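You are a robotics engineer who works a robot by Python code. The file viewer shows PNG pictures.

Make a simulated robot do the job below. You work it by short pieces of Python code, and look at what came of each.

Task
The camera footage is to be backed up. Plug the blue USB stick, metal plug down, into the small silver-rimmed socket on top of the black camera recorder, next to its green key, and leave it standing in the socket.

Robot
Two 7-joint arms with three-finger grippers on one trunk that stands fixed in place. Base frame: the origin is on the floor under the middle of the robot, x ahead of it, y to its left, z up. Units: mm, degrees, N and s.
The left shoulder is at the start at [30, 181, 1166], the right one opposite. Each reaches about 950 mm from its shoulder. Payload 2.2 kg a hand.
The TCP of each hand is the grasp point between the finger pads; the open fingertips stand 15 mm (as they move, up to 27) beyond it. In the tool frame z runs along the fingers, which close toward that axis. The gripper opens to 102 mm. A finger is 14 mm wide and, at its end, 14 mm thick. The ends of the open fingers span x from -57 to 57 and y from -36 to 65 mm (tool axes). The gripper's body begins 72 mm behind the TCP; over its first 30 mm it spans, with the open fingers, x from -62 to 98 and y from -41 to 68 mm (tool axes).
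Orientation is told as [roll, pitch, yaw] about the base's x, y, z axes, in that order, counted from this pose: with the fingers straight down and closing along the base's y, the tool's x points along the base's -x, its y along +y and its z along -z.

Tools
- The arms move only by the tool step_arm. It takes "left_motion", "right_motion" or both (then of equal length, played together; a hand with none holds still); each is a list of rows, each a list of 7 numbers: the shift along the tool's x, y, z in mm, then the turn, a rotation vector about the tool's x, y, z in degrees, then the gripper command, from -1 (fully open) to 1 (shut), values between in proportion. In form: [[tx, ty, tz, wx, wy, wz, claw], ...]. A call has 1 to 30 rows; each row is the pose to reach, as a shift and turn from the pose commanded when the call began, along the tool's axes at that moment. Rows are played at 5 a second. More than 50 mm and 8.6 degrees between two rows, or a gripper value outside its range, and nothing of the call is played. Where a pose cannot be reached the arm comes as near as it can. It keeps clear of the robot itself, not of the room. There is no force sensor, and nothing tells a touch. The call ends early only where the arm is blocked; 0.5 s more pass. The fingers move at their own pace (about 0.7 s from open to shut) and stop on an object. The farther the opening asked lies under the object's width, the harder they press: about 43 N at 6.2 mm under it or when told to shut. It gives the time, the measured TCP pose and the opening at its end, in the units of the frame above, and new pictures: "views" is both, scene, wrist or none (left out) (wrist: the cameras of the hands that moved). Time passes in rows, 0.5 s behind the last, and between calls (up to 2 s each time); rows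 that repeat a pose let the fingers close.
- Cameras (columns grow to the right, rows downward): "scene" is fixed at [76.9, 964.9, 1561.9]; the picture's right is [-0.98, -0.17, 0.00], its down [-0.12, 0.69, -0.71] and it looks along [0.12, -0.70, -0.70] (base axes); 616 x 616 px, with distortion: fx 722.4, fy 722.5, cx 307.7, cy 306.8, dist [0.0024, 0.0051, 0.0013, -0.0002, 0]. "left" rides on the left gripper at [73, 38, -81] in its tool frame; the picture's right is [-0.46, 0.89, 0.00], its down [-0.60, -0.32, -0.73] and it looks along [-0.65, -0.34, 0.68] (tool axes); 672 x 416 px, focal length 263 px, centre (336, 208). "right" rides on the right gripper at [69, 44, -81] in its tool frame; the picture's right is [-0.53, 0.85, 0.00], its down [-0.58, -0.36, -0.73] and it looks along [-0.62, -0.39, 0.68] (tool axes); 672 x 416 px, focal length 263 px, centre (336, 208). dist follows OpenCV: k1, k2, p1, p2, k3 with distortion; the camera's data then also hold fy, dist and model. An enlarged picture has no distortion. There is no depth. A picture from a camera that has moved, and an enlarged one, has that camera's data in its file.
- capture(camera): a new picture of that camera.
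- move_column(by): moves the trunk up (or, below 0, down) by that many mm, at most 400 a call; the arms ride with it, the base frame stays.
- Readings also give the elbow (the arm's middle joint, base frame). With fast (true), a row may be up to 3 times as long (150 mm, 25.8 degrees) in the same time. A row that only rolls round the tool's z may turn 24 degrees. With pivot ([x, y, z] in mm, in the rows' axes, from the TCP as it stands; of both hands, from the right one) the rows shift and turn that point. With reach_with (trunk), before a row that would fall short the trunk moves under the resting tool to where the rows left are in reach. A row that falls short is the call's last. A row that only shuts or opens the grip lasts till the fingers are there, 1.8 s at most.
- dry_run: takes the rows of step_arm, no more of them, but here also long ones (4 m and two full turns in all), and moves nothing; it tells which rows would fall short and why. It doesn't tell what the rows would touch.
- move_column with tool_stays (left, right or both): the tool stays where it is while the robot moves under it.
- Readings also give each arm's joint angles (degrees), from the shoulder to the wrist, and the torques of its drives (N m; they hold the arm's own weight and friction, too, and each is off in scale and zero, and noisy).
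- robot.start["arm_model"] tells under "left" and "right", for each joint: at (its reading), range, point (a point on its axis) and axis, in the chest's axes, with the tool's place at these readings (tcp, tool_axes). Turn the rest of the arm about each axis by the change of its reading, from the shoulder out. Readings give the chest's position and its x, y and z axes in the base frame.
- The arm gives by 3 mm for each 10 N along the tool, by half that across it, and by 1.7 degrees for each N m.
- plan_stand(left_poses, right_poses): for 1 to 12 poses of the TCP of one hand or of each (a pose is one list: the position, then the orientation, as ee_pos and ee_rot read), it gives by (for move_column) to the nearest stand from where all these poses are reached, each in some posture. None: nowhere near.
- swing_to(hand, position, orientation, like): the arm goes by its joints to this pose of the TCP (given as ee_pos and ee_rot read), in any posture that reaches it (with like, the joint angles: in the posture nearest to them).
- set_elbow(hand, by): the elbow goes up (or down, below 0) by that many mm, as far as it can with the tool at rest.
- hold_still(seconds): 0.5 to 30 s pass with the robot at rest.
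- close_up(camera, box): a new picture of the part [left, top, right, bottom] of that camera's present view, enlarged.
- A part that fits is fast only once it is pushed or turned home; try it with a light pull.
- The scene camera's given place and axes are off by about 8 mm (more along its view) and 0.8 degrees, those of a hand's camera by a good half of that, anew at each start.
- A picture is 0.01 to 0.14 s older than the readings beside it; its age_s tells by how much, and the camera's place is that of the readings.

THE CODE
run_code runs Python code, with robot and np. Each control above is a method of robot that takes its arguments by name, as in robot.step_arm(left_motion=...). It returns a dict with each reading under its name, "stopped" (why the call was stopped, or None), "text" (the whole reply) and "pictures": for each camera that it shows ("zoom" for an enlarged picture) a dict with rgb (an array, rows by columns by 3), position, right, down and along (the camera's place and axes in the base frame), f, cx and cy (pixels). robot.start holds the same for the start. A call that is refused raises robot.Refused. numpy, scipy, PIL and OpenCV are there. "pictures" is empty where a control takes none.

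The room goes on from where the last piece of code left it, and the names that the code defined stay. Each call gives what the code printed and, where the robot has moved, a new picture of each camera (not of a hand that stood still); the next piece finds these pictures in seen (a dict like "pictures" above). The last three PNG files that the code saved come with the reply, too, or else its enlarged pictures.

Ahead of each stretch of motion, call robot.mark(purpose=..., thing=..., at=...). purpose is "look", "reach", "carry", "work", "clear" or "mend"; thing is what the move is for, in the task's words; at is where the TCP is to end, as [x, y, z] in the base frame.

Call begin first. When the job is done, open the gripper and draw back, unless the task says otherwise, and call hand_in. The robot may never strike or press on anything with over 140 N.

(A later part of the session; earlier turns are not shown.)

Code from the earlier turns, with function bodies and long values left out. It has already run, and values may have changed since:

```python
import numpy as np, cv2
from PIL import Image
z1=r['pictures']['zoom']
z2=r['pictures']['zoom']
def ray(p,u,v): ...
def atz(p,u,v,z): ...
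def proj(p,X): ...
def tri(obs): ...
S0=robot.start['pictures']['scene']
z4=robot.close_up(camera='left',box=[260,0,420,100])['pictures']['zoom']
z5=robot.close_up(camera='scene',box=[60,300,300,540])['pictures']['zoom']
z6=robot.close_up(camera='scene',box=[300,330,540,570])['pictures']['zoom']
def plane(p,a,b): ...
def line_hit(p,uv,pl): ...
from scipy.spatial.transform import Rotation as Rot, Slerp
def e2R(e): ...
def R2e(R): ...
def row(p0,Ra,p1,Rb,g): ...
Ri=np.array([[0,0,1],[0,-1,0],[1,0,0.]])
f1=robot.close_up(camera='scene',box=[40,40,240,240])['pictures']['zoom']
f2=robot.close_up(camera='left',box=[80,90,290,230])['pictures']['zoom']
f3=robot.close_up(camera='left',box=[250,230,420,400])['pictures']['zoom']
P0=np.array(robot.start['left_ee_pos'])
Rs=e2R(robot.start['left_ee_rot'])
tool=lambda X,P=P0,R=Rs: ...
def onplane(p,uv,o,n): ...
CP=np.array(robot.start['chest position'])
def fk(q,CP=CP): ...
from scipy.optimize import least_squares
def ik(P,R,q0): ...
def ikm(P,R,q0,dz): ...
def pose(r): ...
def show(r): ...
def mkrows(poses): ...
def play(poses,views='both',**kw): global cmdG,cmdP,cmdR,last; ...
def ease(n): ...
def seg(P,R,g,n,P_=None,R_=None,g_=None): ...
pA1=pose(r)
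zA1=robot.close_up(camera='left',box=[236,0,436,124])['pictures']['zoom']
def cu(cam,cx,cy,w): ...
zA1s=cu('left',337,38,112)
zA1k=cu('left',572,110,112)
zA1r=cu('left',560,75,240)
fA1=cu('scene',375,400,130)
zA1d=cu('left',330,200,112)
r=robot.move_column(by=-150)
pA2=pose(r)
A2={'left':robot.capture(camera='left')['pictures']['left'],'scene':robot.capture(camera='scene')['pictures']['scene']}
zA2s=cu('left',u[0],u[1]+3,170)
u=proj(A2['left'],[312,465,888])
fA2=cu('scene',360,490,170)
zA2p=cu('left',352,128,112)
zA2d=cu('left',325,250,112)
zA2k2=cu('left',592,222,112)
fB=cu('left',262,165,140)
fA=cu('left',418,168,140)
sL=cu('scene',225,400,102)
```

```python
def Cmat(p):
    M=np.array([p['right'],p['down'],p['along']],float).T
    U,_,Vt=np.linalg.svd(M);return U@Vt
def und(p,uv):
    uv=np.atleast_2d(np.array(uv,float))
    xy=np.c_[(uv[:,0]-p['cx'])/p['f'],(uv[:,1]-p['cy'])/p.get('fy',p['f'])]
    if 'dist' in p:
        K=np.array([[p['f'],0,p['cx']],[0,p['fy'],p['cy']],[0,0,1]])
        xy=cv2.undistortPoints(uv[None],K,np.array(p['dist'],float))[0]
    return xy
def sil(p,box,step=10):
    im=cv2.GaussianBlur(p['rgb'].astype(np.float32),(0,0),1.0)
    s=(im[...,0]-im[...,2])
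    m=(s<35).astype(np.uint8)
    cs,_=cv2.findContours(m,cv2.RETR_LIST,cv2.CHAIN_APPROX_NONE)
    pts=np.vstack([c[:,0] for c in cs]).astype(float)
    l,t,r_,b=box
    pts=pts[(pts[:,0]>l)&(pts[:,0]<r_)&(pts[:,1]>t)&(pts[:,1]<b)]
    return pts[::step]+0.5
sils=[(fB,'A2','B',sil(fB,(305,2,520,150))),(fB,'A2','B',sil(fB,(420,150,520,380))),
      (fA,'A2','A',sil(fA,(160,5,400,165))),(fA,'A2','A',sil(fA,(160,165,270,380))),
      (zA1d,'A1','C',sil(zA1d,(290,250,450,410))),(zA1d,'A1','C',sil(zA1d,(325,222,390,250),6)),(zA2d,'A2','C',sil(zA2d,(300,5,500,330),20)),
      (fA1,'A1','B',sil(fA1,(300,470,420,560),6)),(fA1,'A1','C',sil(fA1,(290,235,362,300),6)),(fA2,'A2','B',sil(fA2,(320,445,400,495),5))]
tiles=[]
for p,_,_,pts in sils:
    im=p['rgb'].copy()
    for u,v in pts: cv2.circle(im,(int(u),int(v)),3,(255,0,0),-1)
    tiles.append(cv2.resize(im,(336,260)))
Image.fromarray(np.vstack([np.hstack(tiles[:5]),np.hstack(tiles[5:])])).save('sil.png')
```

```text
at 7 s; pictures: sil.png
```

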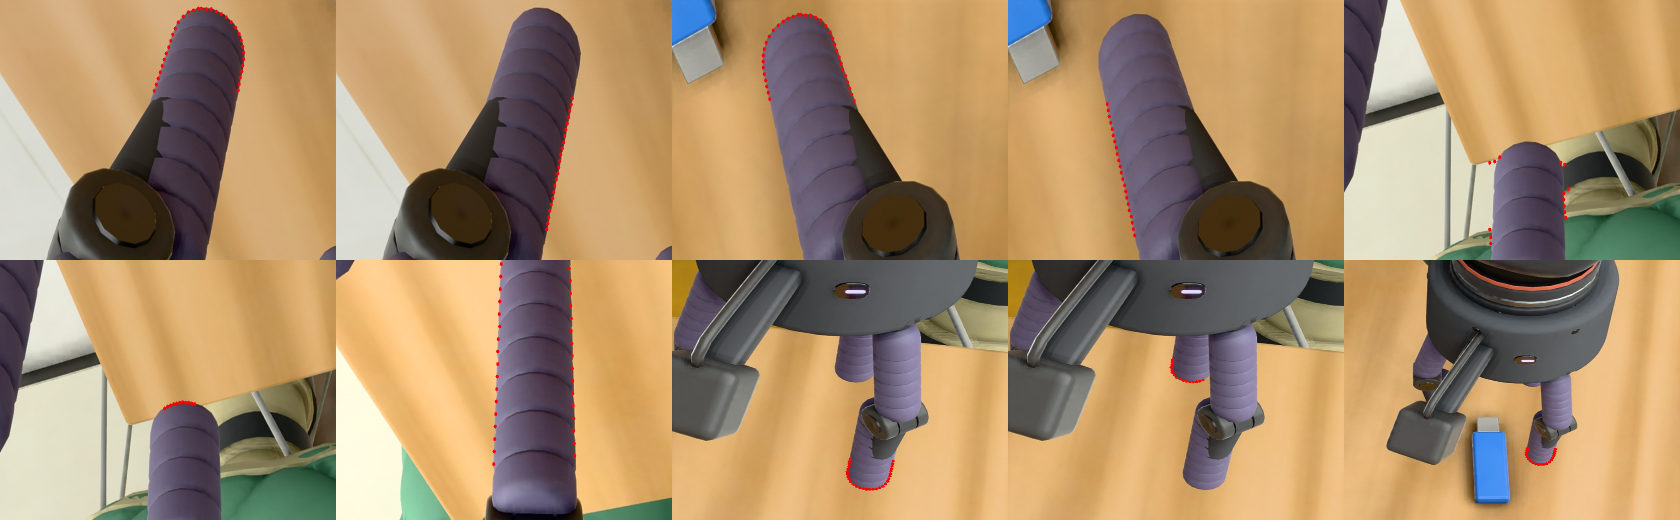

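```python
sils=[s for i,s in enumerate(sils) if i!=4]
sils+=[(f2,'S','B',np.array([(385,54),(415,52),(448,66),(468,88),(477,112),(470,137),(420,228),(380,300),(330,115),(360,78)],float)),
       (f3,'S','C',np.array([(333,38),(315,42),(352,43),(307,60),(360,60),(302,200),(364,200)],float)),
       (f1,'S','A',np.array([(257,566),(235,553),(279,550),(228,510),(270,490)],float)),
       (f1,'S','B',np.array([(497,421),(477,410),(518,410),(470,330)],float))]
POS={'S':(P0,Rs),'A1':pA1,'A2':pA2}
GAP={'S':100.1,'A1':49.3,'A2':49.3}
ANG={'A':90,'B':-30,'C':210}
isscene=lambda p: abs(p['position'][1]-964.9)<0.2 and abs(p['position'][2]-1561.9)<0.2
W={ # world points
 'desk':[(z6,None,414,139),(zA1d,'A1',257,264)],
 's++':[(z2,None,212,281),(zA1k,'A1',429,148)],
 's-+':[(z2,None,298,293),(zA1k,'A1',312,176)],
 's--':[(z2,None,333,197),(zA1k,'A1',272,301)],
 's+-':[(z2,None,249,185),(zA1k,'A1',381,276)],
 'p+':[(z1,None,262,141),(zA1,'A1',406,232),(zA2p,'A2',439,316)],
 'p-':[(z1,None,327,141),(zA1,'A1',376,248),(zA2p,'A2',352,353)],
 'lab1':[(sL,None,317,451),(zA1r,'A1',216,283),(zA2k2,'A2',461,117)],
 'lab2':[(sL,None,351,296),(zA2k2,'A2',294,202)][:0]+[(zA1r,'A1',204,355),(zA2k2,'A2',359,274)],
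 'recb':[(sL,None,399,307),(zA1r,'A1',158,368),(zA2k2,'A2',104,175)],
}
H={'cable':[(f1,'S',342,79),(fA2,'A2',242,164)],'led':[(fA1,'A1',336,75),(fA2,'A2',337,239),]}
LN=[ # (name, pic, pose, uv): horizontal edges along x
 ('de',z4,'S',60,0),('de',z4,'S',288,415),('de',z5,None,112,93),('de',z5,None,615,158),('de',z6,None,0,85),('de',z6,None,400,137),('de',zA1d,'A1',280,261),('de',zA1d,'A1',660,178),('de',zA2k2,'A2',0,408),('de',zA2k2,'A2',243,373),
 ('re',z4,'S',342,0),('re',z4,'S',508,415),('re',z5,None,92,135),('re',z5,None,440,182),('re',zA1k,'A1',215,415),('re',zA1k,'A1',671,311)]
def dR(v): return Rot.from_rotvec(np.radians(v)).as_matrix()
class Par:
    def __init__(s): s.n={};s.x=[];s.sig=[]
    def add(s,k,v,sig=1e6):
        v=np.atleast_1d(np.array(v,float));s.n[k]=slice(len(s.x),len(s.x)+len(v));s.x+=list(v);s.sig+=list(np.broadcast_to(sig,v.shape))
    def get(s,x): return {k:x[i] for k,i in s.n.items()}
def hand(v,k):
    P,R=POS[k];d=v['d'+k];return P+d[:3],dR(d[3:])@R
def cam(v,p,k):
    C=Cmat(p);o=np.array(p['position'],float)
    if isscene(p): return o+C@v['sc'][:3],C@dR(v['sc'][3:])
    o=o+C@v['hc'][:3];C=C@dR(v['hc'][3:])
    P,R=POS[k];d=v['d'+k];D=dR(d[3:]);return P+d[:3]+D@(o-P),D@C
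def rays(v,p,k,uv):
    o,C=cam(v,p,k);xy=und(p,uv);d=np.c_[xy,np.ones(len(xy))]@C.T;return o,d/np.linalg.norm(d,axis=1)[:,None]
def rep(v,p,k,X):
    o,C=cam(v,p,k);Y=(np.atleast_2d(X)-o)@C;return np.c_[p['cx']+p['f']*Y[:,0]/Y[:,2],p['cy']+p['f']*Y[:,1]/Y[:,2]]
def fsd(v,p,k,fn,pts):
    o,d=rays(v,p,k,pts);P,R=hand(v,k);o=R.T@(o-P);d=d@R
    rr=v['fr'][0];fil=v['fil'][0];Rr=GAP[k]/2+v['Roff'][0];a=np.radians(ANG[fn]);c=np.array([np.cos(a),np.sin(a)])*Rr
    tip=v['tip%d'%round(GAP[k])][0]
    t0=-((o[:2]-c)@d[:,:2].T)/np.sum(d[:,:2]**2,1)
    t=t0[:,None]+np.linspace(-16,16,161)[None]
    X=o+t[...,None]*d[:,None]
    q1=np.linalg.norm(X[...,:2]-c,axis=-1)-(rr-fil);q2=X[...,2]-(tip-fil)
    return (np.hypot(np.maximum(q1,0),np.maximum(q2,0))+np.minimum(np.maximum(q1,q2),0)-fil).min(1)
def mkpar():
    pr=Par();pr.add('sc',np.zeros(6),[5,5,10,.5,.5,.5]);pr.add('hc',np.zeros(6),[3,3,4,.3,.3,.3])
    for k in POS: pr.add('d'+k,np.zeros(6),[.3,.3,.3,.08,.08,.08])
    pr.add('fr',7,.3);pr.add('fil',3,2);pr.add('Roff',7,.5);pr.add('tip100',15.5,.6);pr.add('tip49',26,3)
    for k,ob in W.items(): pr.add(k,tri([(p,u,v_) for p,_,u,v_ in ob])[0])
    pr.add('cable',[30,30,-110]);pr.add('led',[40,0,-95])
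    pr.add('de',[340,826,0]);pr.add('re',[420,887,0])
    return pr
pr=mkpar()
def res(x,verbose=False):
    v=pr.get(x);out=[(x-np.array(pr.x))/np.array(pr.sig)]
    for k,ob in W.items():
        for p,pk,u,v_ in ob:
            e=rep(v,p,pk,v[k])[0]-[u,v_];out.append(e/2)
            if verbose:print(k,pk,e.round(1))
    for k,ob in H.items():
        for p,pk,u,v_ in ob:
            P,R=hand(v,pk);e=rep(v,p,pk,P+R@v[k])[0]-[u,v_];out.append(e/2)
            if verbose:print(k,pk,e.round(1))
    for k,p,pk,u,v_ in LN:
        y,z,s=v[k];a,b=[rep(v,p,pk,[xx,y+s*(xx-200)/1000,z])[0] for xx in (150,300)]
        t=(b-a)/np.linalg.norm(b-a);e=t[0]*(v_-a[1])-t[1]*(u-a[0]);out.append([e/2])
        if verbose:print(k,pk,round(e,1))
    out.append([(v['desk'][2]-v['de'][1])/.5,(v['s++'][2]-v['s--'][2])/.3,(v['s+-'][2]-v['s-+'][2])/.3,(v['p+'][2]-v['p-'][2])/.3,(v['recb'][2]-v['de'][1])/1.5])
    for p,k,fn,pts in sils:
        e=fsd(v,p,k,fn,pts);out.append(e/0.25/np.sqrt(max(len(e)/5,1)))
        if verbose:print('sil',k,fn,e.mean().round(2),e.std().round(2))
    return np.concatenate(out)
s=least_squares(res,np.array(pr.x),loss='soft_l1',f_scale=1.5,diff_step=None,x_scale='jac');V=pr.get(s.x)
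res(s.x,True);cov=np.linalg.inv(s.jac.T@s.jac);sd=pr.get(np.sqrt(np.diag(cov)))
for k in V:print(k,V[k].round(2),sd[k].round(2))
```

```text
desk None [-0.5  0.1]
desk A1 [-0.2  0.2]
s++ None [ 0.6 -0.6]
s++ A1 [ 0.2 -0.6]
s-+ None [0.7 0.4]
s-+ A1 [0.6 0.2]
s-- None [ 0. -0.]
s-- A1 [-0.  -0.1]
s+- None [ 0.1 -0.5]
s+- A1 [-0.1 -0.5]
p+ None [0.8 0.9]
p+ A1 [ 2.7 -0. ]
p+ A2 [0.  0.4]
p- None [-0.1  1.1]
p- A1 [1.5 0.7]
p- A2 [-0.2  0.4]
lab1 None [  2.8 -24.4]
lab1 A1 [-3.6  0.4]
lab1 A2 [ 1.2 -3. ]
lab2 A1 [-0.   0.3]
lab2 A2 [ 0.  -0.1]
recb None [-3.  -0.5]
recb A1 [-0.9 -1.4]
recb A2 [-1.3  0.1]
cable S [-1.2 -0.6]
cable A2 [0.  1.3]
led A1 [ 0.3 -0.1]
led A2 [-0.4  0.1]
de S 0.1
de S -0.1
de None 1.0
de None 2.2
de None -1.4
de None -0.7
de A1 0.2
de A1 1.2
de A2 -2.0
de A2 0.0
re S 0.3
re S -0.1
re None -0.8
re None -0.5
re A1 -0.1
re A1 0.5
sil A2 B 0.08 0.16
sil A2 B -0.22 0.19
sil A2 A 0.11 0.16
sil A2 A -0.11 0.16
sil A1 C -0.06 0.11
sil A2 C 0.04 0.05
sil A1 B 0.05 0.08
sil A1 C 0.12 0.09
sil A2 B -0.02 0.11
sil S B -0.04 0.24
sil S C 0.13 0.15
sil S A -0.19 0.41
sil S B -0.08 0.4
sc [-3.98 -5.16  0.34  0.55  0.11 -0.13] [1.68 1.75 1.06 0.13 0.14 0.07]
hc [-1.97 -1.46 -0.69  0.47  0.28 -0.29] [0.28 0.57 0.6  0.14 0.12 0.08]
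dS [-0.07 -0.27  0.24  0.02 -0.04  0.03] [0.29 0.36 0.35 0.08 0.08 0.08]
dA1 [ 0.14  0.44 -0.37  0.07 -0.    0.04] [0.26 0.39 0.38 0.08 0.07 0.07]
dA2 [-0.13 -0.09  0.15 -0.01  0.03  0.06] [0.28 0.29 0.31 0.08 0.08 0.08]
fr [6.72] [0.04]
fil [-0.18] [1.14]
Roff [8.11] [0.13]
tip100 [15.36] [0.59]
tip49 [26.04] [0.63]
desk [ -9.65 346.15 855.4 ] [1.06 1.42 1.45]
s++ [316.52 482.51 927.3 ] [0.91 1.24 1.73]
s-+ [300.17 482.69 927.37] [0.85 1.25 1.74]
s-- [300.53 459.6  927.31] [0.84 1.34 1.73]
s+- [316.73 459.53 927.38] [0.91 1.34 1.74]
p+ [113.66 550.9  862.8 ] [0.41 1.04 1.7 ]
p- [102.55 548.93 862.8 ] [0.43 1.05 1.7 ]
lab1 [255.95 488.46 904.83] [0.92 1.26 1.28]
lab2 [258.37 456.01 902.94] [1.27 1.81 1.48]
recb [260.21 423.92 859.8 ] [0.83 1.26 1.48]
cable [  34.82   21.48 -121.59] [0.63 0.61 0.99]
led [  41.68   -1.02 -101.96] [2.41 0.56 3.04]
de [346.53 855.41   5.16] [1.05 1.38 2.84]
re [421.09 910.22   3.43] [1.11 1.29 5.06]
at 7 s; pictures: none, as the robot has not moved
```

```python
def bluesil(p,step=14,box=None):
    im=cv2.GaussianBlur(p['rgb'].astype(np.float32),(0,0),0.8)
    s=im[...,2]-im[...,0]
    m=(s>25).astype(np.uint8)
    n,lab,st,_=cv2.connectedComponentsWithStats(m)
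    sc=[(s[lab==i]>70).sum() for i in range(1,n)]
    m=(lab==1+int(np.argmax(sc))).astype(np.uint8)
    # widen to take in the dark side faces
    m2=((s>-22)&(cv2.dilate(m,np.ones((25,25),np.uint8))>0)).astype(np.uint8)
    cs,_=cv2.findContours(m2,cv2.RETR_EXTERNAL,cv2.CHAIN_APPROX_NONE)
    pts=max(cs,key=len)[:,0].astype(float)
    Hh,Ww=m.shape
    pts=pts[(pts[:,0]>2)&(pts[:,0]<Ww-3)&(pts[:,1]>2)&(pts[:,1]<Hh-3)]
    if box is not None:
        l,t,r_,b=box;pts=pts[~((pts[:,0]>l)&(pts[:,0]<r_)&(pts[:,1]>t)&(pts[:,1]<b))]
    return pts[::step]+.5
bs=[(z1,None,bluesil(z1,box=(255,150,337,205))),(zA1s,'A1',bluesil(zA1s,box=(365,328,450,400))),(zA2s,'A2',bluesil(zA2s,box=(380,356,470,416))),(zA2p,'A2',bluesil(zA2p,box=(303,234,430,330)))]
tiles=[]
for p,_,pts in bs:
    im=p['rgb'].copy()
    for u,v in pts: cv2.circle(im,(int(u),int(v)),2,(255,0,0),-1)
    tiles.append(im[100:516] if im.shape[0]>416 else im[:,:616])
Image.fromarray(np.vstack([np.hstack(tiles[:2]),np.hstack(tiles[2:])])).save('bs.png')
def boxsd(o,d,c,Rb,half,fil):
    o=Rb.T@(o-c);d=d@Rb
    t0=-(d@o);t=t0[:,None]+np.linspace(-30,30,241)[None]
    X=o+t[...,None]*d[:,None]
    q=np.abs(X)-(half-fil)
    return (np.linalg.norm(np.maximum(q,0),axis=-1)+np.minimum(q.max(-1),0)-fil).min(1)
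W['lab1']=W['lab1'][1:]
pr=mkpar();pr.add('st',[102,585,860,100]);pr.add('dim',[48,18,9.5],3);pr.add('sf',1.5,.7)
x0=np.array(pr.x)
for k in V: x0[pr.n[k]]=V[k]
x0[pr.n['fil']]=1
def res2(x,verbose=False):
    v=pr.get(x);out=[res(x)]
    Rb=dR([0,0,v['st'][3]])
    for p,k,pts in bs:
        o,d=rays(v,p,k,pts);e=boxsd(o,d,v['st'][:3],Rb,v['dim']/2,v['sf'][0]);out.append(e/.2/np.sqrt(len(e)/10))
        if verbose:print(k,e.mean().round(2),e.std().round(2))
    out.append([(v['st'][2]-v['dim'][2]/2-v['de'][1])/.5,(v['p+'][2]-v['st'][2]-2.25)/.3])
    return np.concatenate(out)
s=least_squares(res2,x0,loss='soft_l1',f_scale=1.5,x_scale='jac',max_nfev=40);V=pr.get(s.x)
res2(s.x,True);cov=np.linalg.inv(s.jac.T@s.jac);sd=pr.get(np.sqrt(np.diag(cov)))
for k in V:print(k,V[k].round(2),sd[k].round(2))
```

```text
None -0.03 0.07
A1 0.03 0.08
A2 0.01 0.06
A2 -0.0 0.09
sc [-6.79 -4.24 -0.1   0.64  0.34 -0.19] [1.81 1.61 1.14 0.11 0.15 0.07]
hc [-1.8  -1.29 -0.71  0.41  0.2  -0.2 ] [0.27 0.73 0.7  0.13 0.12 0.07]
dS [ 0.05 -0.16  0.21  0.01 -0.03  0.02] [0.29 0.31 0.34 0.08 0.08 0.08]
dA1 [ 0.33  0.22 -1.31  0.06 -0.04  0.  ] [0.32 0.3  0.54 0.08 0.07 0.07]
dA2 [-0.52 -0.04  0.27 -0.05  0.05  0.02] [0.4  0.27 0.36 0.08 0.08 0.07]
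fr [6.71] [0.05]
fil [1.13] [1.1]
Roff [8.05] [0.12]
tip100 [15.49] [0.58]
tip49 [26.25] [0.65]
desk [ -9.62 347.03 856.62] [1.15 1.38 1.31]
s++ [316.21 481.67 927.14] [0.85 1.12 1.67]
s-+ [299.88 481.88 927.2 ] [0.8  1.1  1.68]
s-- [300.19 458.8  927.16] [0.79 1.19 1.68]
s+- [316.39 458.68 927.22] [0.85 1.21 1.68]
p+ [113.2  550.92 863.71] [0.52 0.55 1.19]
p- [102.12 548.98 863.71] [0.53 0.59 1.22]
lab1 [256.21 486.32 904.55] [1.98 2.47 2.03]
lab2 [257.43 455.62 903.59] [1.34 1.89 1.59]
recb [259.03 423.8  860.75] [0.83 1.17 1.43]
cable [  34.72   22.06 -121.88] [0.61 0.65 1.07]
led [  42.25   -0.38 -103.13] [2.48 0.57 3.17]
de [347.07 856.7    2.95] [0.91 1.21 2.82]
re [421.33 911.26   1.7 ] [1.1  1.32 5.17]
st [101.16 586.13 861.45 100.21] [0.49 0.44 1.16 0.18]
dim [50.01 17.96  9.32] [0.45 0.15 0.76]
sf [2.07] [0.41]
at 7 s; pictures: bs.png
```

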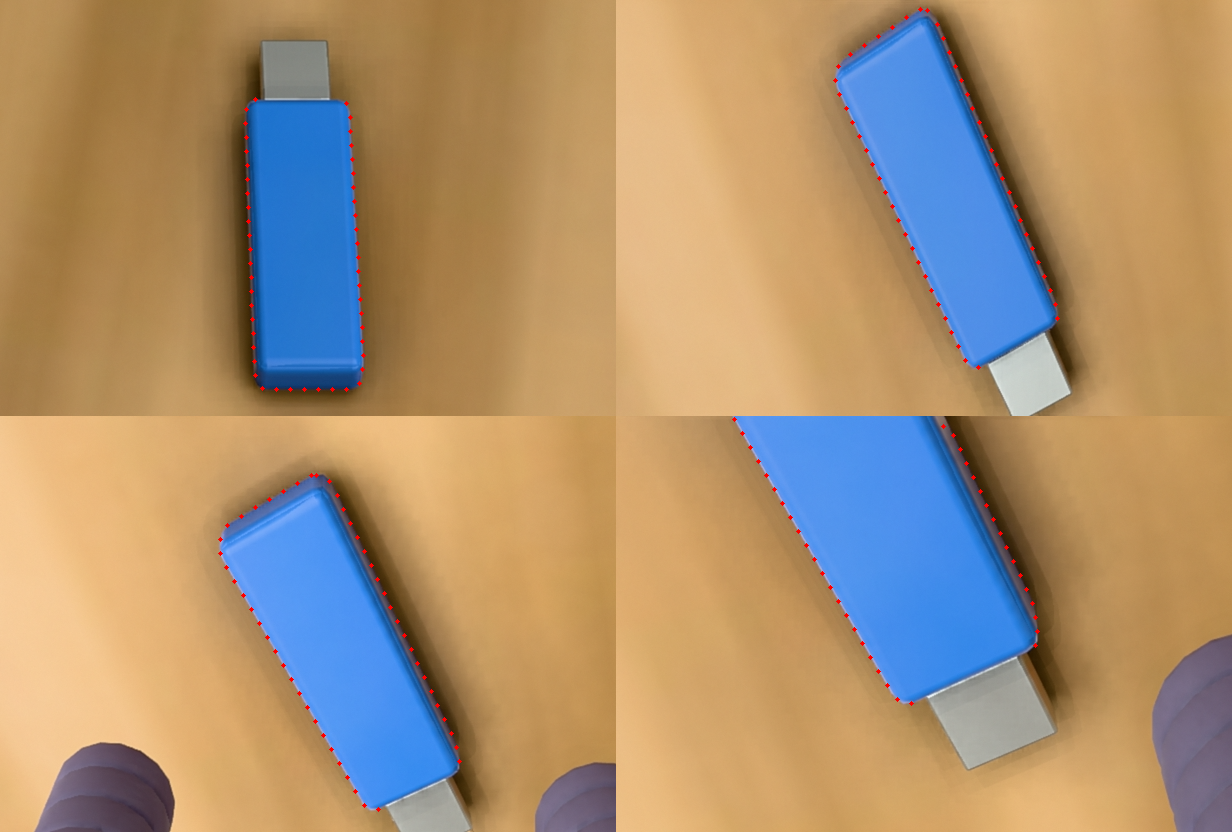

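```python
def tri2(v,obs,toolframe=False):
    A=np.zeros((3,3));b=np.zeros(3);L=[]
    for p,k,u,v_ in obs:
        o,d=rays(v,p,k,[(u,v_)]);d=d[0]
        if toolframe:
            P,R=hand(v,k);o=R.T@(o-P);d=R.T@d
        M=np.eye(3)-np.outer(d,d);A+=M;b+=M@o;L.append((o,d))
    X=np.linalg.solve(A,b);return X,[round(float(np.linalg.norm(np.cross(X-o,d))),2) for o,d in L]
X,e=tri2(V,[(fB,'A2',251,343),(fA1,'A1',368,388),(fA2,'A2',361,404)],True);print(X,e)
a=np.radians(-30);er=np.array([np.cos(a),np.sin(a),0]);et=np.array([-np.sin(a),np.cos(a),0])
print('radial',X@er,'tang',X@et)
def onp(p,k,uv,n,c):
    o,d=rays(V,p,k,uv);P,R=hand(V,k);o=R.T@(o-P);d=d@R
    t=(c-o@n)/(d@n);return o+t[:,None]*d
Y=onp(fB,'A2',[(210,270),(349,375),(130,330),(300,297)],et,X@et-1.5);print(np.c_[Y@er,Y[:,2]],np.hypot((Y-X)@er,(Y-X)[:,2]))
Y=onp(fA1,'A1',[(470,375),(440,400),(413,180),(413,370)],et,0);print(np.c_[Y@er,Y[:,2]])
print('sock base',tri2(V,[(z2,None,306,340),(zA1k,'A1',266,139)]),tri2(V,[(z2,None,341,244),(zA1k,'A1',226,262)]))
print('hole',[tri2(V,[(z2,None,*a_),(zA1k,'A1',*b_)]) for a_,b_ in [((267,210),(356,256)),((297,214),(315,266)),((279,267),(338,198)),((248,263),(381,187))]])
print('key',tri2(V,[(z5,None,343,317),(zA1r,'A1',349,211)]),tri2(V,[(z5,None,289,310),(zA1r,'A1',432,188)]))
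```

```text
[ 38.327 -12.484 -22.506] [0.16, 0.36, 0.2]
radial 39.434191798430376 tang 8.352513456434224
[[ 43.253 -16.102]
 [ 32.791 -20.261]
 [ 46.175 -23.612]
 [ 37.316 -15.155]] [7.456 7.013 6.831 7.65 ]
[[ 53.771 -37.337]
 [ 47.951 -24.123]
 [ 33.509 -64.349]
 [ 40.447 -23.598]]
sock base (array([299.584, 482.676, 914.747]), [0.23, 0.23]) (array([299.85 , 459.2  , 914.041]), [0.14, 0.14])
hole [(array([311.246, 463.987, 927.177]), [0.14, 0.14]), (array([305.723, 463.462, 926.548]), [0.12, 0.12]), (array([305.241, 476.319, 926.885]), [0.19, 0.19]), (array([310.945, 476.73 , 927.339]), [0.22, 0.22])]
key (array([285.747, 511.35 , 921.586]), [0.08, 0.08]) (array([310.193, 510.472, 919.818]), [0.22, 0.22])
at 7 s; pictures: none, as the robot has not moved
```

```python
cmdP,cmdR=pA2[0].copy(),pA2[1].copy()
Rg=e2R([0,0,V['st'][3]-180])
Pg=np.r_[V['st'][:2],0]-Rg@np.array([-2.5,6,0]);Pg[2]=885.0
Pg[:2]-=V['dA2'][:2]*0.5
print(Pg,R2e(Rg))
ps=seg(Pg,Rg,0.0,7)
# finish the sideways part early
ps=[(np.r_[cmdP[:2]+(Pg[:2]-cmdP[:2])*min(1,(i+1)/4),p[2]],R,g) for i,(p,R,g) in enumerate(ps)]
robot.mark(purpose='reach',thing='blue USB stick',at=[float(x) for x in Pg])
r=play(ps);pA3=pose(r);A3=r['pictures']
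u=rep(V,A3['left'],'A2',V['st'][:3])[0];print(u)
zA3=cu('left',u[0],u[1]+5,220)
u=proj(S0,V['st'][:3]);fA3=cu('scene',u[0],u[1],130)
```

```text
[ 95.075 587.549 885.   ] [  0.     0.   -79.79]
{'stopped': None, 'time_s': 8.3, 'left_ee_pos': [94.1, 587.5, 885.6], 'left_ee_rot': [-0.2, 0.0, -79.9], 'left_finger_gap': 49.3, 'left_joint angles': [79.8, -5.3, 8.4, 116.2, -5.4, 41.0, -156.1], 'left_joint torques': [-0.1, -12.78, -9.21, -5.13, 0.07, 0.07, -0.1], 'chest position': [1.4, 0.5, 1014.1]}
[357.016 168.208]
at 8 s; pictures: scene, left, 042_zoom.png, 043_zoom.png
```

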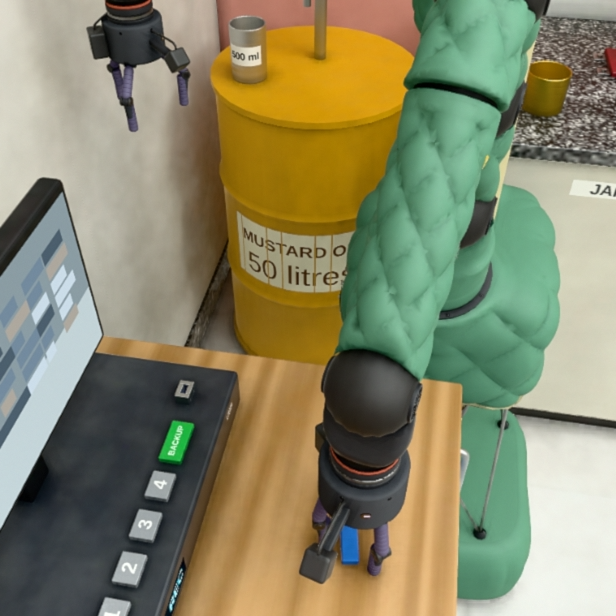

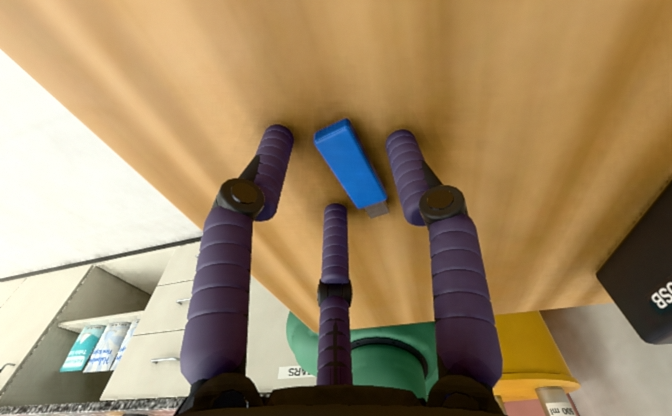

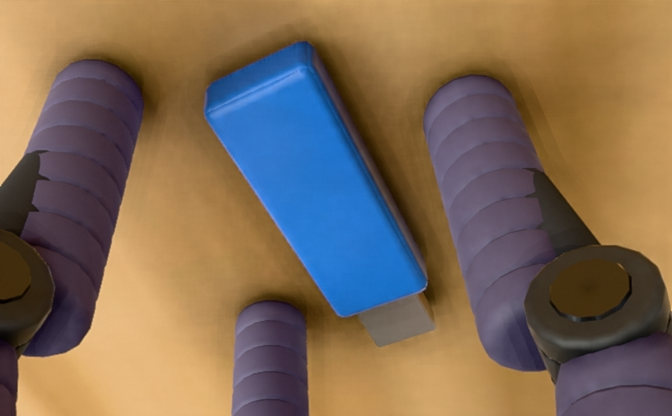

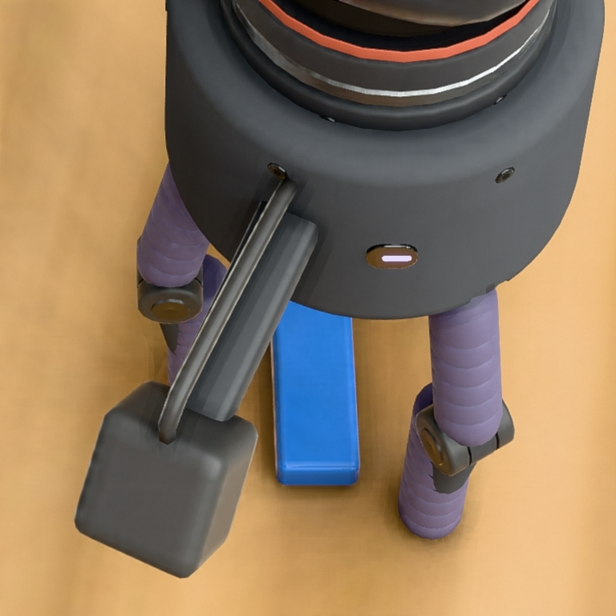

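```python
POS['A3']=pA3;GAP['A3']=49.3
bs.append((zA3,'A3',bluesil(zA3,box=(352,288,450,360))))
W['p+'].append((zA3,'A3',436,329));W['p-'].append((zA3,'A3',378,347))
H['cable'].append((fA3,'A3',278,170));H['led'].append((fA3,'A3',396,258))
sils.append((fA3,'A3','B',np.array([(432,539),(414,534),(402,520),(399,508),(450,534),(462,520),(403,465)],float)))
def refit(extra=None,nfev=30):
    global pr,V,sd
    pr=mkpar();pr.add('st',[102,585,860,100]);pr.add('dim',[50,18,9],[1,.5,1]);pr.add('sf',1.5,.7)
    if extra: extra(pr)
    x0=np.array(pr.x)
    for k in V:
        if k in pr.n: x0[pr.n[k]]=V[k]
    return x0
x0=refit()
s=least_squares(res2,x0,loss='soft_l1',f_scale=1.5,x_scale='jac',max_nfev=30);V=pr.get(s.x)
res2(s.x,True);cov=np.linalg.inv(s.jac.T@s.jac);sd=pr.get(np.sqrt(np.diag(cov)))
for k in V:print(k,V[k].round(2),sd[k].round(2))
P,R=hand(V,'A3');print('stick in tool',R.T@(V['st'][:3]-P),'desk in tool',P[2]-V['de'][1], 'tip gap',P[2]-V['de'][1]-V['tip49'])
```

```text
None -0.03 0.11
A1 0.03 0.07
A2 0.02 0.08
A2 0.02 0.1
A3 -0.06 0.27
sc [-5.8  -2.39 -0.43  0.74  0.29 -0.15] [1.56 2.01 1.63 0.12 0.13 0.07]
hc [-1.64 -1.76 -1.56  0.36  0.16 -0.18] [0.25 0.53 0.57 0.12 0.11 0.07]
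dS [-0.04 -0.15  0.18  0.03 -0.01  0.04] [0.29 0.31 0.33 0.08 0.08 0.08]
dA1 [ 0.13  0.31 -1.44  0.08  0.01 -0.02] [0.26 0.33 0.75 0.08 0.07 0.07]
dA2 [-0.68  0.05  0.54 -0.06  0.26 -0.01] [0.3  0.23 0.41 0.07 0.11 0.07]
dA3 [ 0.38 -0.22 -0.1  -0.04 -0.08  0.09] [0.33 0.29 0.29 0.08 0.1  0.1 ]
fr [6.75] [0.04]
fil [-1.09] [4.4]
Roff [8.41] [0.12]
tip100 [15.45] [0.58]
tip49 [26.38] [0.63]
desk [-10.2  347.56 856.68] [0.98 1.29 1.08]
s++ [316.05 482.08 926.91] [0.89 1.15 1.57]
s-+ [299.72 482.3  926.97] [0.83 1.14 1.58]
s-- [300.04 459.17 926.92] [0.81 1.23 1.58]
s+- [316.23 459.05 926.99] [0.88 1.25 1.58]
p+ [113.   551.68 864.06] [0.39 0.51 0.87]
p- [101.83 549.72 864.04] [0.41 0.55 0.9 ]
lab1 [255.97 487.12 904.64] [1.84 2.3  1.82]
lab2 [257.17 456.38 903.68] [1.34 1.89 1.45]
recb [258.94 423.91 860.42] [0.81 1.22 1.3 ]
cable [  35.     21.1  -120.64] [0.66 0.5  1.55]
led [  42.78   -1.03 -102.32] [1.48 0.45 2.07]
de [347.49 856.73   2.37] [0.84 0.97 2.82]
re [421.63 910.9    1.46] [1.07 1.31 5.11]
st [100.92 586.93 861.87 100.18] [0.35 0.39 0.84 0.16]
dim [50.14 17.92  9.38] [0.38 0.13 0.54]
sf [2.13] [0.35]
stick in tool [-1.46   6.329 23.621] desk in tool 28.77130877656998 tip gap [2.39]
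at 8 s; pictures: none, as the robot has not moved
```

```python
Pc=cmdP+cmdR@np.array([0.8,0.2,1.3])
r=play([(Pc,cmdR,0.15),(Pc,cmdR,0.3),(Pc,cmdR,0.42),(Pc,cmdR,0.55),(Pc,cmdR,0.8),(Pc,cmdR,1.0)])
pA4=pose(r);A4=r['pictures']
zA4=cu('left',350,172,200)
u=proj(S0,V['st'][:3]);fA4=cu('scene',u[0],u[1],130)
```

```text
{'stopped': None, 'time_s': 10.2, 'left_ee_pos': [94.5, 588.2, 887.6], 'left_ee_rot': [-0.1, 0.0, -80.0], 'left_finger_gap': 24.7, 'left_joint angles': [79.8, -5.2, 8.4, 115.9, -5.2, 41.1, -156.5], 'left_joint torques': [-0.17, -10.73, -8.32, -5.0, 0.02, -0.38, -0.06], 'chest position': [1.8, 0.8, 1013.3]}
at 10 s; pictures: scene, left, 046_zoom.png, 047_zoom.png
```

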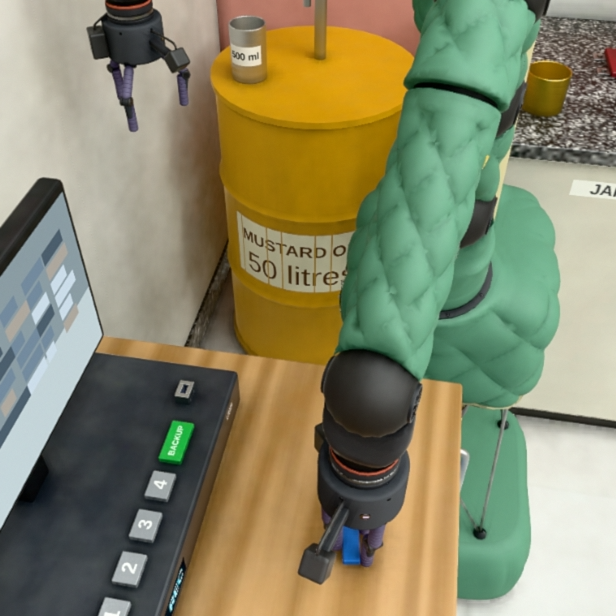

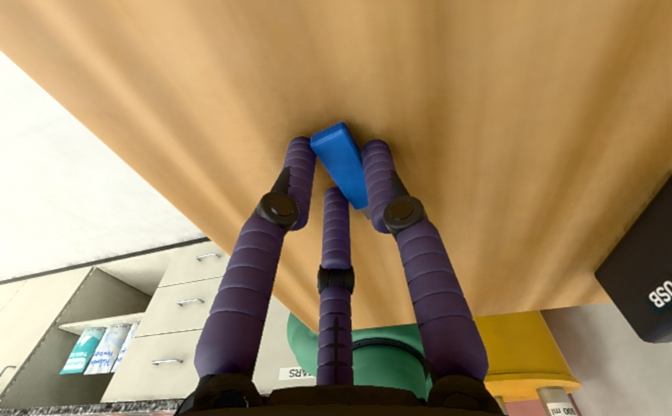

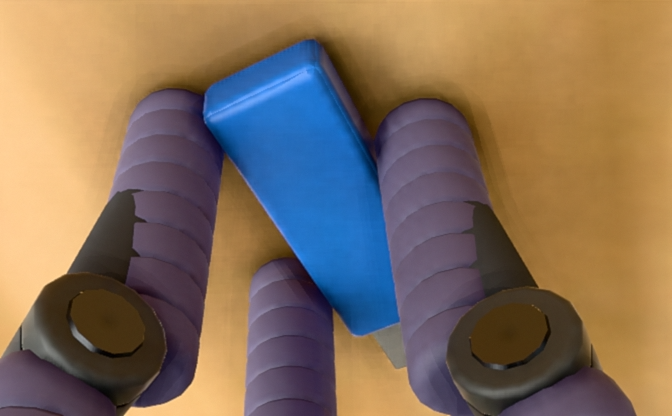

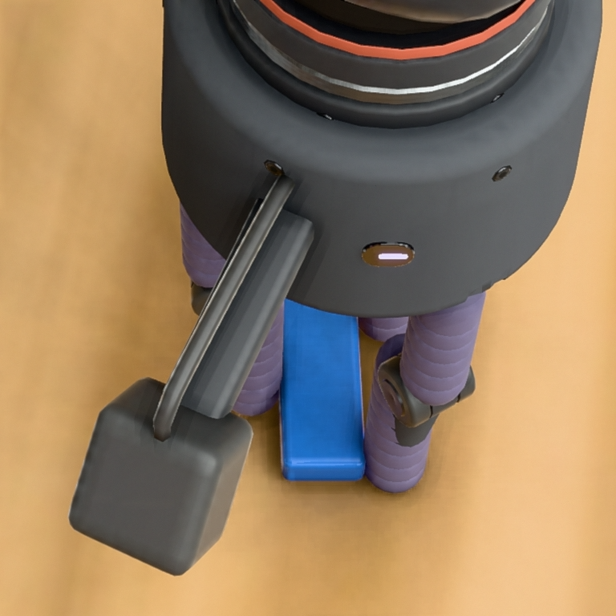

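```python
POS['A4']=pA4;GAP['A4']=24.7;V['dA4']=np.zeros(6)
def tcam(v):
    o,C=cam(v,A4['left'],'A4');P,R=hand(v,'A4');return R.T@(o-P),R.T@C
oT,CT=tcam(V);print(oT,CT)
def tproj(X,p=A4['left']):
    Y=(np.atleast_2d(X)-oT)@CT;return np.c_[p['cx']+p['f']*Y[:,0]/Y[:,2],p['cy']+p['f']*Y[:,1]/Y[:,2]]
SK=np.mean([V[k] for k in ['s++','s-+','s--','s+-']],0);print(SK)
tipT=np.array([-39.3,4.8,25])
im=cv2.resize(A4['left']['rgb'],None,fx=2,fy=2).copy()
for off,col in [((0,0,4),(255,0,0)),((0,0,20),(0,255,0)),((0,0,45),(255,255,0)),((-25,0,25),(0,255,255)),((0,-20,20),(255,0,255)),((-15,25,25),(255,255,255))]:
    P=SK-Ri@tipT+off
    uv=tproj(np.array([Ri.T@(V[k]-P) for k in ['s++','s-+','s--','s+-']]))
    cv2.polylines(im,[(uv*2).astype(np.int32)],True,col,1)
Image.fromarray(im[200:700,500:1100]).resize((1200,1000)).save('v.png')
# clearance model
ang=np.radians(np.arange(0,360,20))
HP=[np.c_[48*np.cos(ang),48*np.sin(ang),np.full(len(ang),z)] for z in (-72,-120,-160,-230,-270)]
HP+=[np.array([[x,y,z] for x in(-64,-40) for y in(-25,25) for z in(-72,-125)]),np.array([[x,y,z] for x in(60,100) for y in(22,68) for z in(-70,-110)]),
     np.array([[x,y,z] for x in(-40,24) for y in(-4,14) for z in(20,30)]),np.array([[x,y,z] for x in(-36,36) for y in(-27,36) for z in(-30,-12)]),np.array([[x,y,30] for x in(-25,25) for y in(-18,28)])]
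HP=np.vstack(HP)
def clear(P,R):
    X=P+HP@R.T
    d_desk=(X[:,2]-857).min()
    d_rec=np.hypot(np.maximum(258-X[:,0],0),np.maximum(X[:,2]-927,0)).min()
    return round(d_desk),round(d_rec),round(400-X[:,0].max())
def bez(pts,t):
    pts=[np.array(p,float) for p in pts]
    while len(pts)>1: pts=[a*(1-t)+b*t for a,b in zip(pts,pts[1:])]
    return pts[0]
Ppre=SK-Ri@tipT+[0,0,22]
n=24;sl=Slerp([0,1],Rot.from_matrix([cmdR,Ri]))
carry=[]
for s_ in ease(n):
    p=bez([cmdP,cmdP+[0,0,110],[150,520,1030],Ppre+[-10,0,35],Ppre],s_)
    w=np.clip((s_-0.06)/0.88,0,1);w=0.6*w+0.4*(1-np.cos(np.pi*w))/2
    carry.append((p,sl(w).as_matrix(),1.0));print(p.round(0),round(w*126),clear(*carry[-1][:2]))
print(robot.dry_run(left_motion=mkrows(carry))['text'])
```

```text
[ 75.425  37.58  -80.249] [[-0.462 -0.61  -0.644]
 [ 0.887 -0.318 -0.335]
 [-0.    -0.726  0.688]]
[308.012 470.65  926.95 ]
[ 95. 588. 894.] 0 (7, 113, 248)
[ 96. 587. 905.] 0 (18, 116, 248)
[ 97. 586. 917.] 2 (29, 120, 246)
[100. 583. 929.] 5 (40, 120, 244)
[103. 580. 942.] 10 (51, 120, 240)
[108. 575. 954.] 15 (62, 117, 236)
[115. 569. 966.] 21 (72, 111, 231)
[123. 562. 977.] 28 (80, 104, 224)
[133. 554. 987.] 36 (88, 97, 217)
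[145. 546. 995.] 45 (94, 90, 210)
[ 158.  537. 1002.] 54 (99, 83, 197)
[ 172.  527. 1007.] 63 (103, 76, 182)
[ 187.  519. 1011.] 72 (106, 66, 167)
[ 202.  510. 1013.] 81 (108, 56, 153)
[ 216.  502. 1014.] 90 (109, 47, 140)
[ 230.  496. 1013.] 98 (110, 41, 128)
[ 243.  490. 1011.] 105 (103, 39, 118)
[ 254.  485. 1009.] 111 (96, 38, 109)
[ 263.  482. 1006.] 116 (89, 36, 102)
[ 270.  479. 1002.] 121 (84, 34, 97)
[276. 477. 999.] 124 (78, 31, 93)
[279. 476. 995.] 126 (74, 28, 91)
[282. 476. 991.] 126 (70, 24, 88)
[283. 475. 988.] 126 (67, 21, 87)
left hand would fall short: row 6, 7, 8, 9, 10, 11, 12, 13, 14, 15, 16, 17, 18, 19, 20, 21, 22, 23, 24 (row 6: joint 7 at its end (1 is at the shoulder); short by 4.0 mm and 1.0 degrees; another posture of the arm reaches the last pose; with reach_with the robot looks for a place from which the rows are in reach)
at 10 s; pictures: scene, v.png
```

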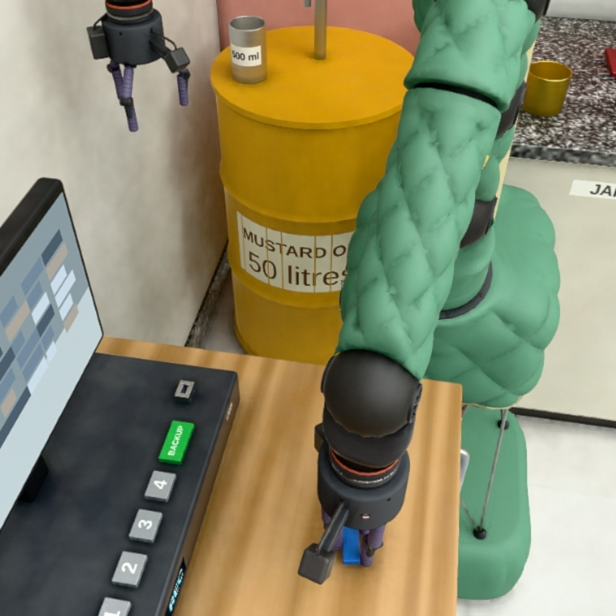

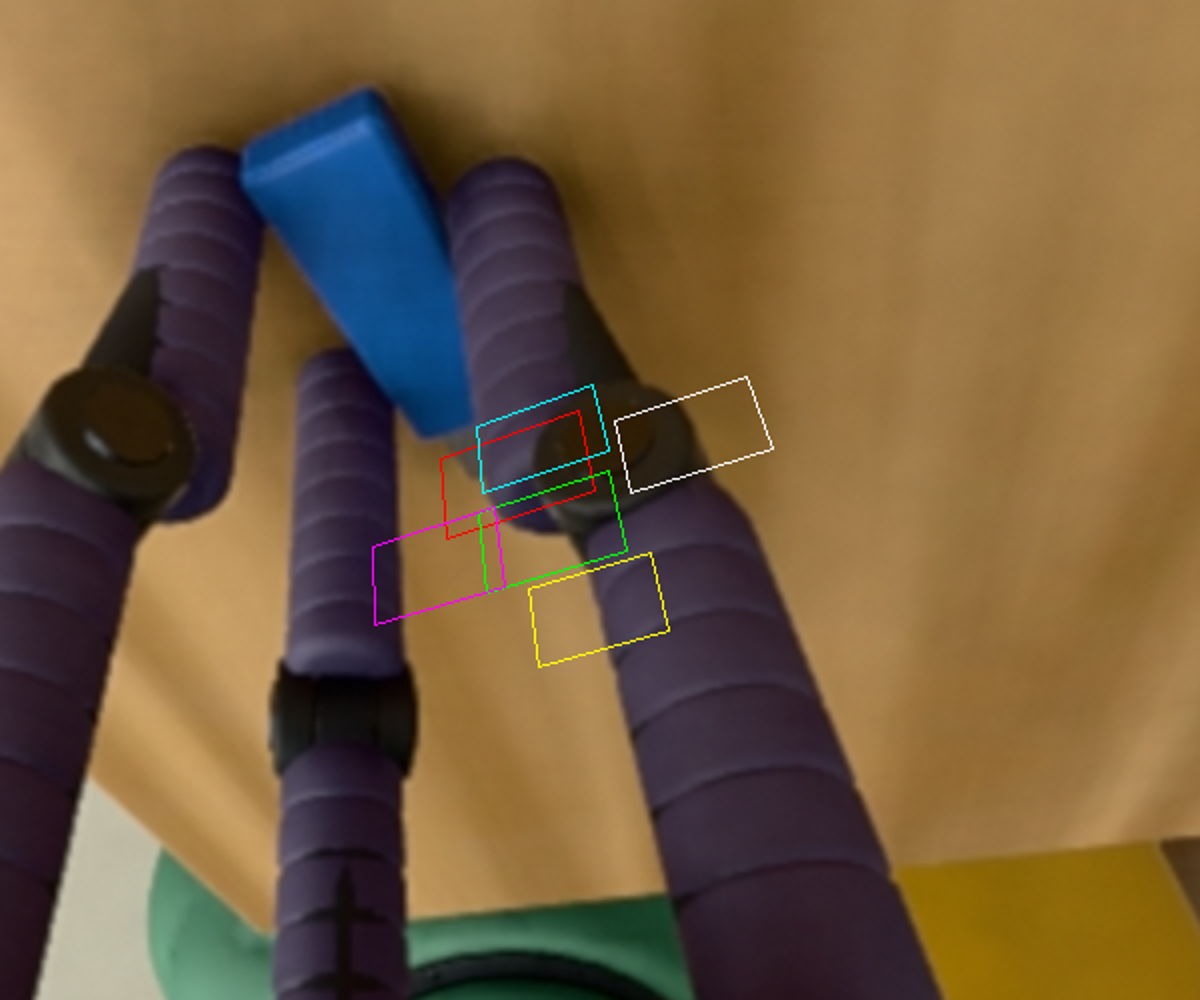

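```python
CPn=np.array(last['chest position']);qn=np.array(last['left_joint angles'])
print(fk(qn,CPn)[0],cmdP)
Ppre=SK-Ri@tipT+[0,-4,28]
x,e,pts=ikm(Ppre,Ri,np.array([84,-37,83,94,-85,-86,-160.]),CPn[2]-CP[2]);print(x.round(0),e)
qe=x[:7]
def mkcarry(n=26,bump=0,lead=0):
    out=[]
    Ra=fk(qn,CPn)[1];Rb=fk(qe,CPn)[1]
    ea=Rot.from_matrix(cmdR@Ra.T).as_rotvec();eb=Rot.from_matrix(Ri@Rb.T).as_rotvec()
    for s_ in ease(n):
        p=bez([cmdP,cmdP+[0,0,110],[150,520,1030],Ppre+[-10,0,35],Ppre],s_)
        w=np.clip((s_-0.05)/0.92,0,1);w=0.8*w+0.2*(1-np.cos(np.pi*w))/2
        q=qn+(qe-qn)*w;q[6]+=bump*np.sin(np.pi*w);q[4]+=lead*np.sin(np.pi*w)
        R=Rot.from_rotvec(ea*(1-w)+eb*w).as_matrix()@fk(q,CPn)[1]
        out.append((p,R,1.0))
    return out
for bump,lead in [(0,0),(10,0),(20,0),(10,-15)]:
    c=mkcarry(28,bump,lead)
    st=[np.linalg.norm(Rot.from_matrix(a[1].T@b[1]).as_rotvec(degrees=True)) for a,b in zip([(cmdP,cmdR)]+c,c)]
    print(bump,lead,'max step',round(max(st),1),'total',round(sum(st)),'clear',np.min([clear(*a[:2]) for a in c[3:]],0),robot.dry_run(left_motion=mkrows(c))['text'])
```

```text
[ 91.666 587.562 889.363] [ 95.13  588.372 883.7  ]
[  85.  -45.   74.  101.  -87.  -86. -151.   21.] 9.58015173532813e-09
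0 0 max step 7.7 total 139 clear [32 27 87] left hand would fall short: row 13, 14, 15, 16, 17, 18, 19, 20, 21, 22, 23, 24, 25, 26, 27, 28 (row 13: the arm would meet the robot's body; short by 4.0 mm and 2.0 degrees; another posture of the arm reaches the last pose; with reach_with the robot looks for a place from which the rows are in reach)
10 0 max step 7.8 total 137 clear [32 27 87] left hand would fall short: row 13, 14, 15, 16, 17, 18, 19, 20, 21, 22, 23, 24, 25, 26, 27, 28 (row 13: the arm would meet the robot's body; short by 4.0 mm and 2.0 degrees; another posture of the arm reaches the last pose; with reach_with the robot looks for a place from which the rows are in reach)
20 0 max step 8.0 total 139 clear [32 27 87] left hand would fall short: row 13, 14, 15, 16, 17, 18, 19, 20, 21, 22, 23, 24, 25, 26, 27, 28 (row 13: the arm would meet the robot's body; short by 5.0 mm and 2.0 degrees; another posture of the arm reaches the last pose; with reach_with the robot looks for a place from which the rows are in reach)
10 -15 max step 7.8 total 139 clear [31 27 87] every row is in reach
at 10 s; pictures: scene
```

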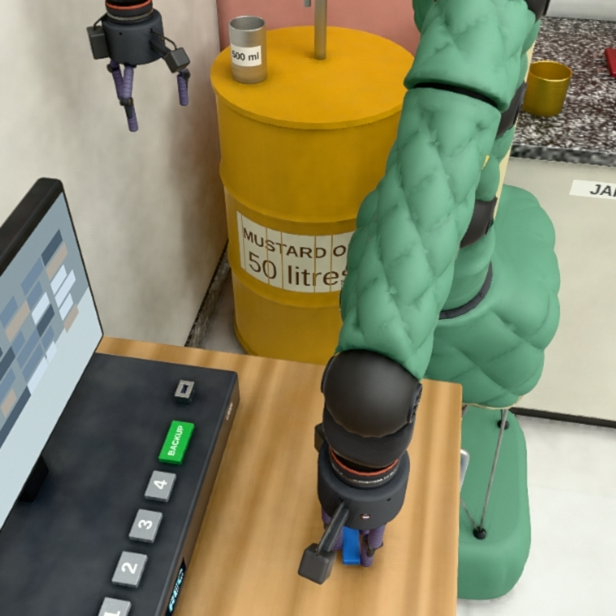

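```python
for w in np.linspace(0,1,9):
    q=qn+(qe-qn)*w;p,R,pts=fk(q,CPn);print(round(w,2),p.round(0),R[:,2].round(2),pts[5].round(0),clear(p,R))
def mkcarry2(n=26,bump=0,lead=0,mid=(150,520,1030),mid2=(-10,0,35)):
    out=[]
    Ra=fk(qn,CPn)[1];Rb=fk(qe,CPn)[1]
    ea=Rot.from_matrix(cmdR@Ra.T).as_rotvec();eb=Rot.from_matrix(Ri@Rb.T).as_rotvec()
    for s_ in ease(n):
        p=bez([cmdP,cmdP+[0,0,100],mid,Ppre+mid2,Ppre],s_)
        w=np.clip((s_-0.05)/0.92,0,1);w=0.8*w+0.2*(1-np.cos(np.pi*w))/2
        q=qn+(qe-qn)*w;q[6]+=bump*np.sin(np.pi*w);q[4]+=lead*np.sin(np.pi*w)
        R=Rot.from_rotvec(ea*(1-w)+eb*w).as_matrix()@fk(q,CPn)[1]
        out.append((p,R,1.0))
    return out
for mid,mid2 in [((150,520,1030),(-10,0,35)),((170,620,1020),(-5,40,30)),((190,680,1010),(0,60,30))]:
  for bump,lead in [(0,0),(10,0),(10,-8),(10,-15),(15,-25),(25,-25),(0,-15)]:
    c=mkcarry2(27,bump,lead,mid,mid2)
    c2=c+[(Ppre+[0,4,-28],Ri,1),(Ppre+[0,4,-45],Ri,1)]
    st=[np.linalg.norm(Rot.from_matrix(a[1].T@b[1]).as_rotvec(degrees=True)) for a,b in zip([(cmdP,cmdR)]+c,c)]
    t=robot.dry_run(left_motion=mkrows(c2))['text']
    print(mid,bump,lead,round(max(st),1),round(sum(st)),np.min([clear(*a[:2]) for a in c[3:]],0),t[t.find('('):][:80] if '(' in t else t)
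```

```text
0.0 [ 92. 588. 889.] [ 0.  0. -1.] [  91.  587. 1118.] (2, 115, 252)
0.12 [ 82. 636. 888.] [-0.02  0.27 -0.96] [  86.  575. 1108.] (-9, 118, 251)
0.25 [ 92. 674. 898.] [ 0.05  0.49 -0.87] [  81.  562. 1097.] (-5, 113, 233)
0.38 [120. 695. 915.] [ 0.19  0.65 -0.74] [  76.  548. 1084.] (9, 100, 205)
0.5 [161. 694. 934.] [ 0.39  0.71 -0.59] [  71.  533. 1069.] (27, 54, 176)
0.62 [207. 668. 952.] [ 0.61  0.66 -0.44] [  67.  518. 1052.] (46, 21, 146)
0.75 [248. 617. 968.] [ 0.81  0.5  -0.29] [  62.  502. 1035.] (63, 0, 106)
0.88 [275. 549. 981.] [ 0.95  0.27 -0.15] [  58.  486. 1015.] (71, 10, 85)
1.0 [283. 470. 994.] [ 1.  0. -0.] [ 54. 470. 994.] (73, 27, 87)
(150, 520, 1030) 0 0 7.9 139 [30 27 87] (row 13: the arm would meet the robot's body; short by 12.0 mm and 6.0 degrees; 
(150, 520, 1030) 10 0 8.0 137 [30 27 87] (row 13: the arm would meet the robot's body; short by 13.0 mm and 6.0 degrees; 
(150, 520, 1030) 10 -8 8.0 137 [30 27 87] every row is in reach
(150, 520, 1030) 10 -15 8.0 139 [29 27 87] every row is in reach
(150, 520, 1030) 15 -25 8.2 142 [29 27 87] (row 13: joint 4, 7 at its end (1 is at the shoulder); short by 9.0 mm and 5.0 d
(150, 520, 1030) 25 -25 8.1 140 [29 27 87] (row 13: joint 4, 7 at its end (1 is at the shoulder); short by 6.0 mm and 5.0 d
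(150, 520, 1030) 0 -15 8.3 143 [29 27 87] every row is in reach
(170, 620, 1020) 0 0 7.9 139 [29 27 87] (row 13: the arm would meet the robot's body; short by 4.0 mm and 2.0 degrees; a
(170, 620, 1020) 10 0 8.0 137 [29 27 87] (row 13: the arm would meet the robot's body; short by 5.0 mm and 2.0 degrees; a
(170, 620, 1020) 10 -8 8.0 137 [29 27 87] every row is in reach
(170, 620, 1020) 10 -15 8.0 139 [29 27 87] every row is in reach
(170, 620, 1020) 15 -25 8.2 142 [28 27 87] every row is in reach
(170, 620, 1020) 25 -25 8.1 140 [28 27 87] every row is in reach
(170, 620, 1020) 0 -15 8.3 143 [29 27 87] every row is in reach
(190, 680, 1010) 0 0 7.9 139 [29 27 86] (row 14: the arm would meet the robot's body; short by 16.0 mm and 8.0 degrees; 
(190, 680, 1010) 10 0 8.0 137 [29 27 86] (row 14: the arm would meet the robot's body; short by 16.0 mm and 8.0 degrees; 
(190, 680, 1010) 10 -8 8.0 137 [29 27 87] every row is in reach
(190, 680, 1010) 10 -15 8.0 139 [28 27 87] every row is in reach
(190, 680, 1010) 15 -25 8.2 142 [28 27 87] every row is in reach
(190, 680, 1010) 25 -25 8.1 140 [28 27 87] every row is in reach
(190, 680, 1010) 0 -15 8.3 143 [28 27 87] every row is in reach
at 10 s; pictures: scene
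```

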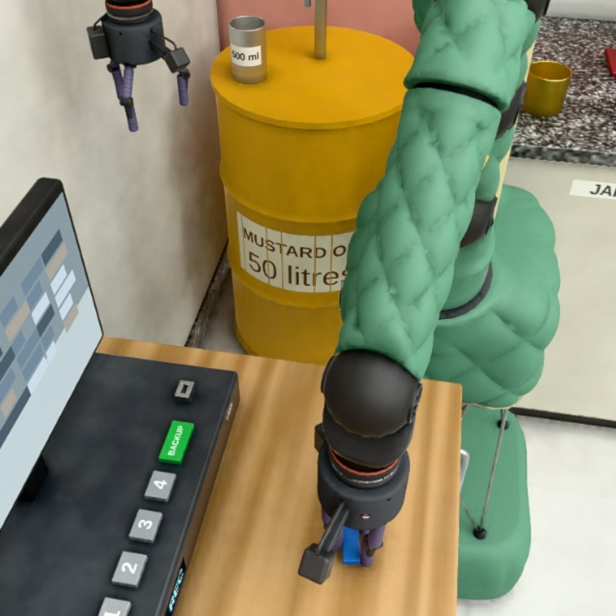

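```python
Ppre=SK-Ri@tipT+[0,-7,27]
c=mkcarry2(28,12,-17,(180,645,1015),(-3,45,30))
t=robot.dry_run(left_motion=mkrows(c))['text'];print(t,np.min([clear(*a[:2]) for a in c[3:]],0))
assert 'every row' in t
robot.mark(purpose='carry',thing='blue USB stick',at=[float(x) for x in Ppre])
r=play(c);pB1=pose(r);B1=r['pictures']
print(pB1[1])
zB1=cu('left',358,185,200)
zB1k=cu('left',375,235,112)
fB1=cu('scene',180,360,102)
```

```text
every row is in reach [27 26 87]
{'stopped': None, 'time_s': 16.2, 'left_ee_pos': [283.6, 467.4, 993.9], 'left_ee_rot': [22.8, 89.7, -157.1], 'left_finger_gap': 24.8, 'left_joint angles': [85.4, -17.2, 37.6, 124.5, -86.4, -87.2, -164.9], 'left_joint torques': [-0.79, -10.96, -10.0, -3.12, 0.36, -1.53, 0.03], 'chest position': [2.0, 1.3, 1013.3]}
[[ 0.005  0.002  1.   ]
 [ 0.002 -1.     0.002]
 [ 1.     0.002 -0.005]]
at 16 s; pictures: scene, left, 080_zoom.png, 081_zoom.png, 082_zoom.png
```

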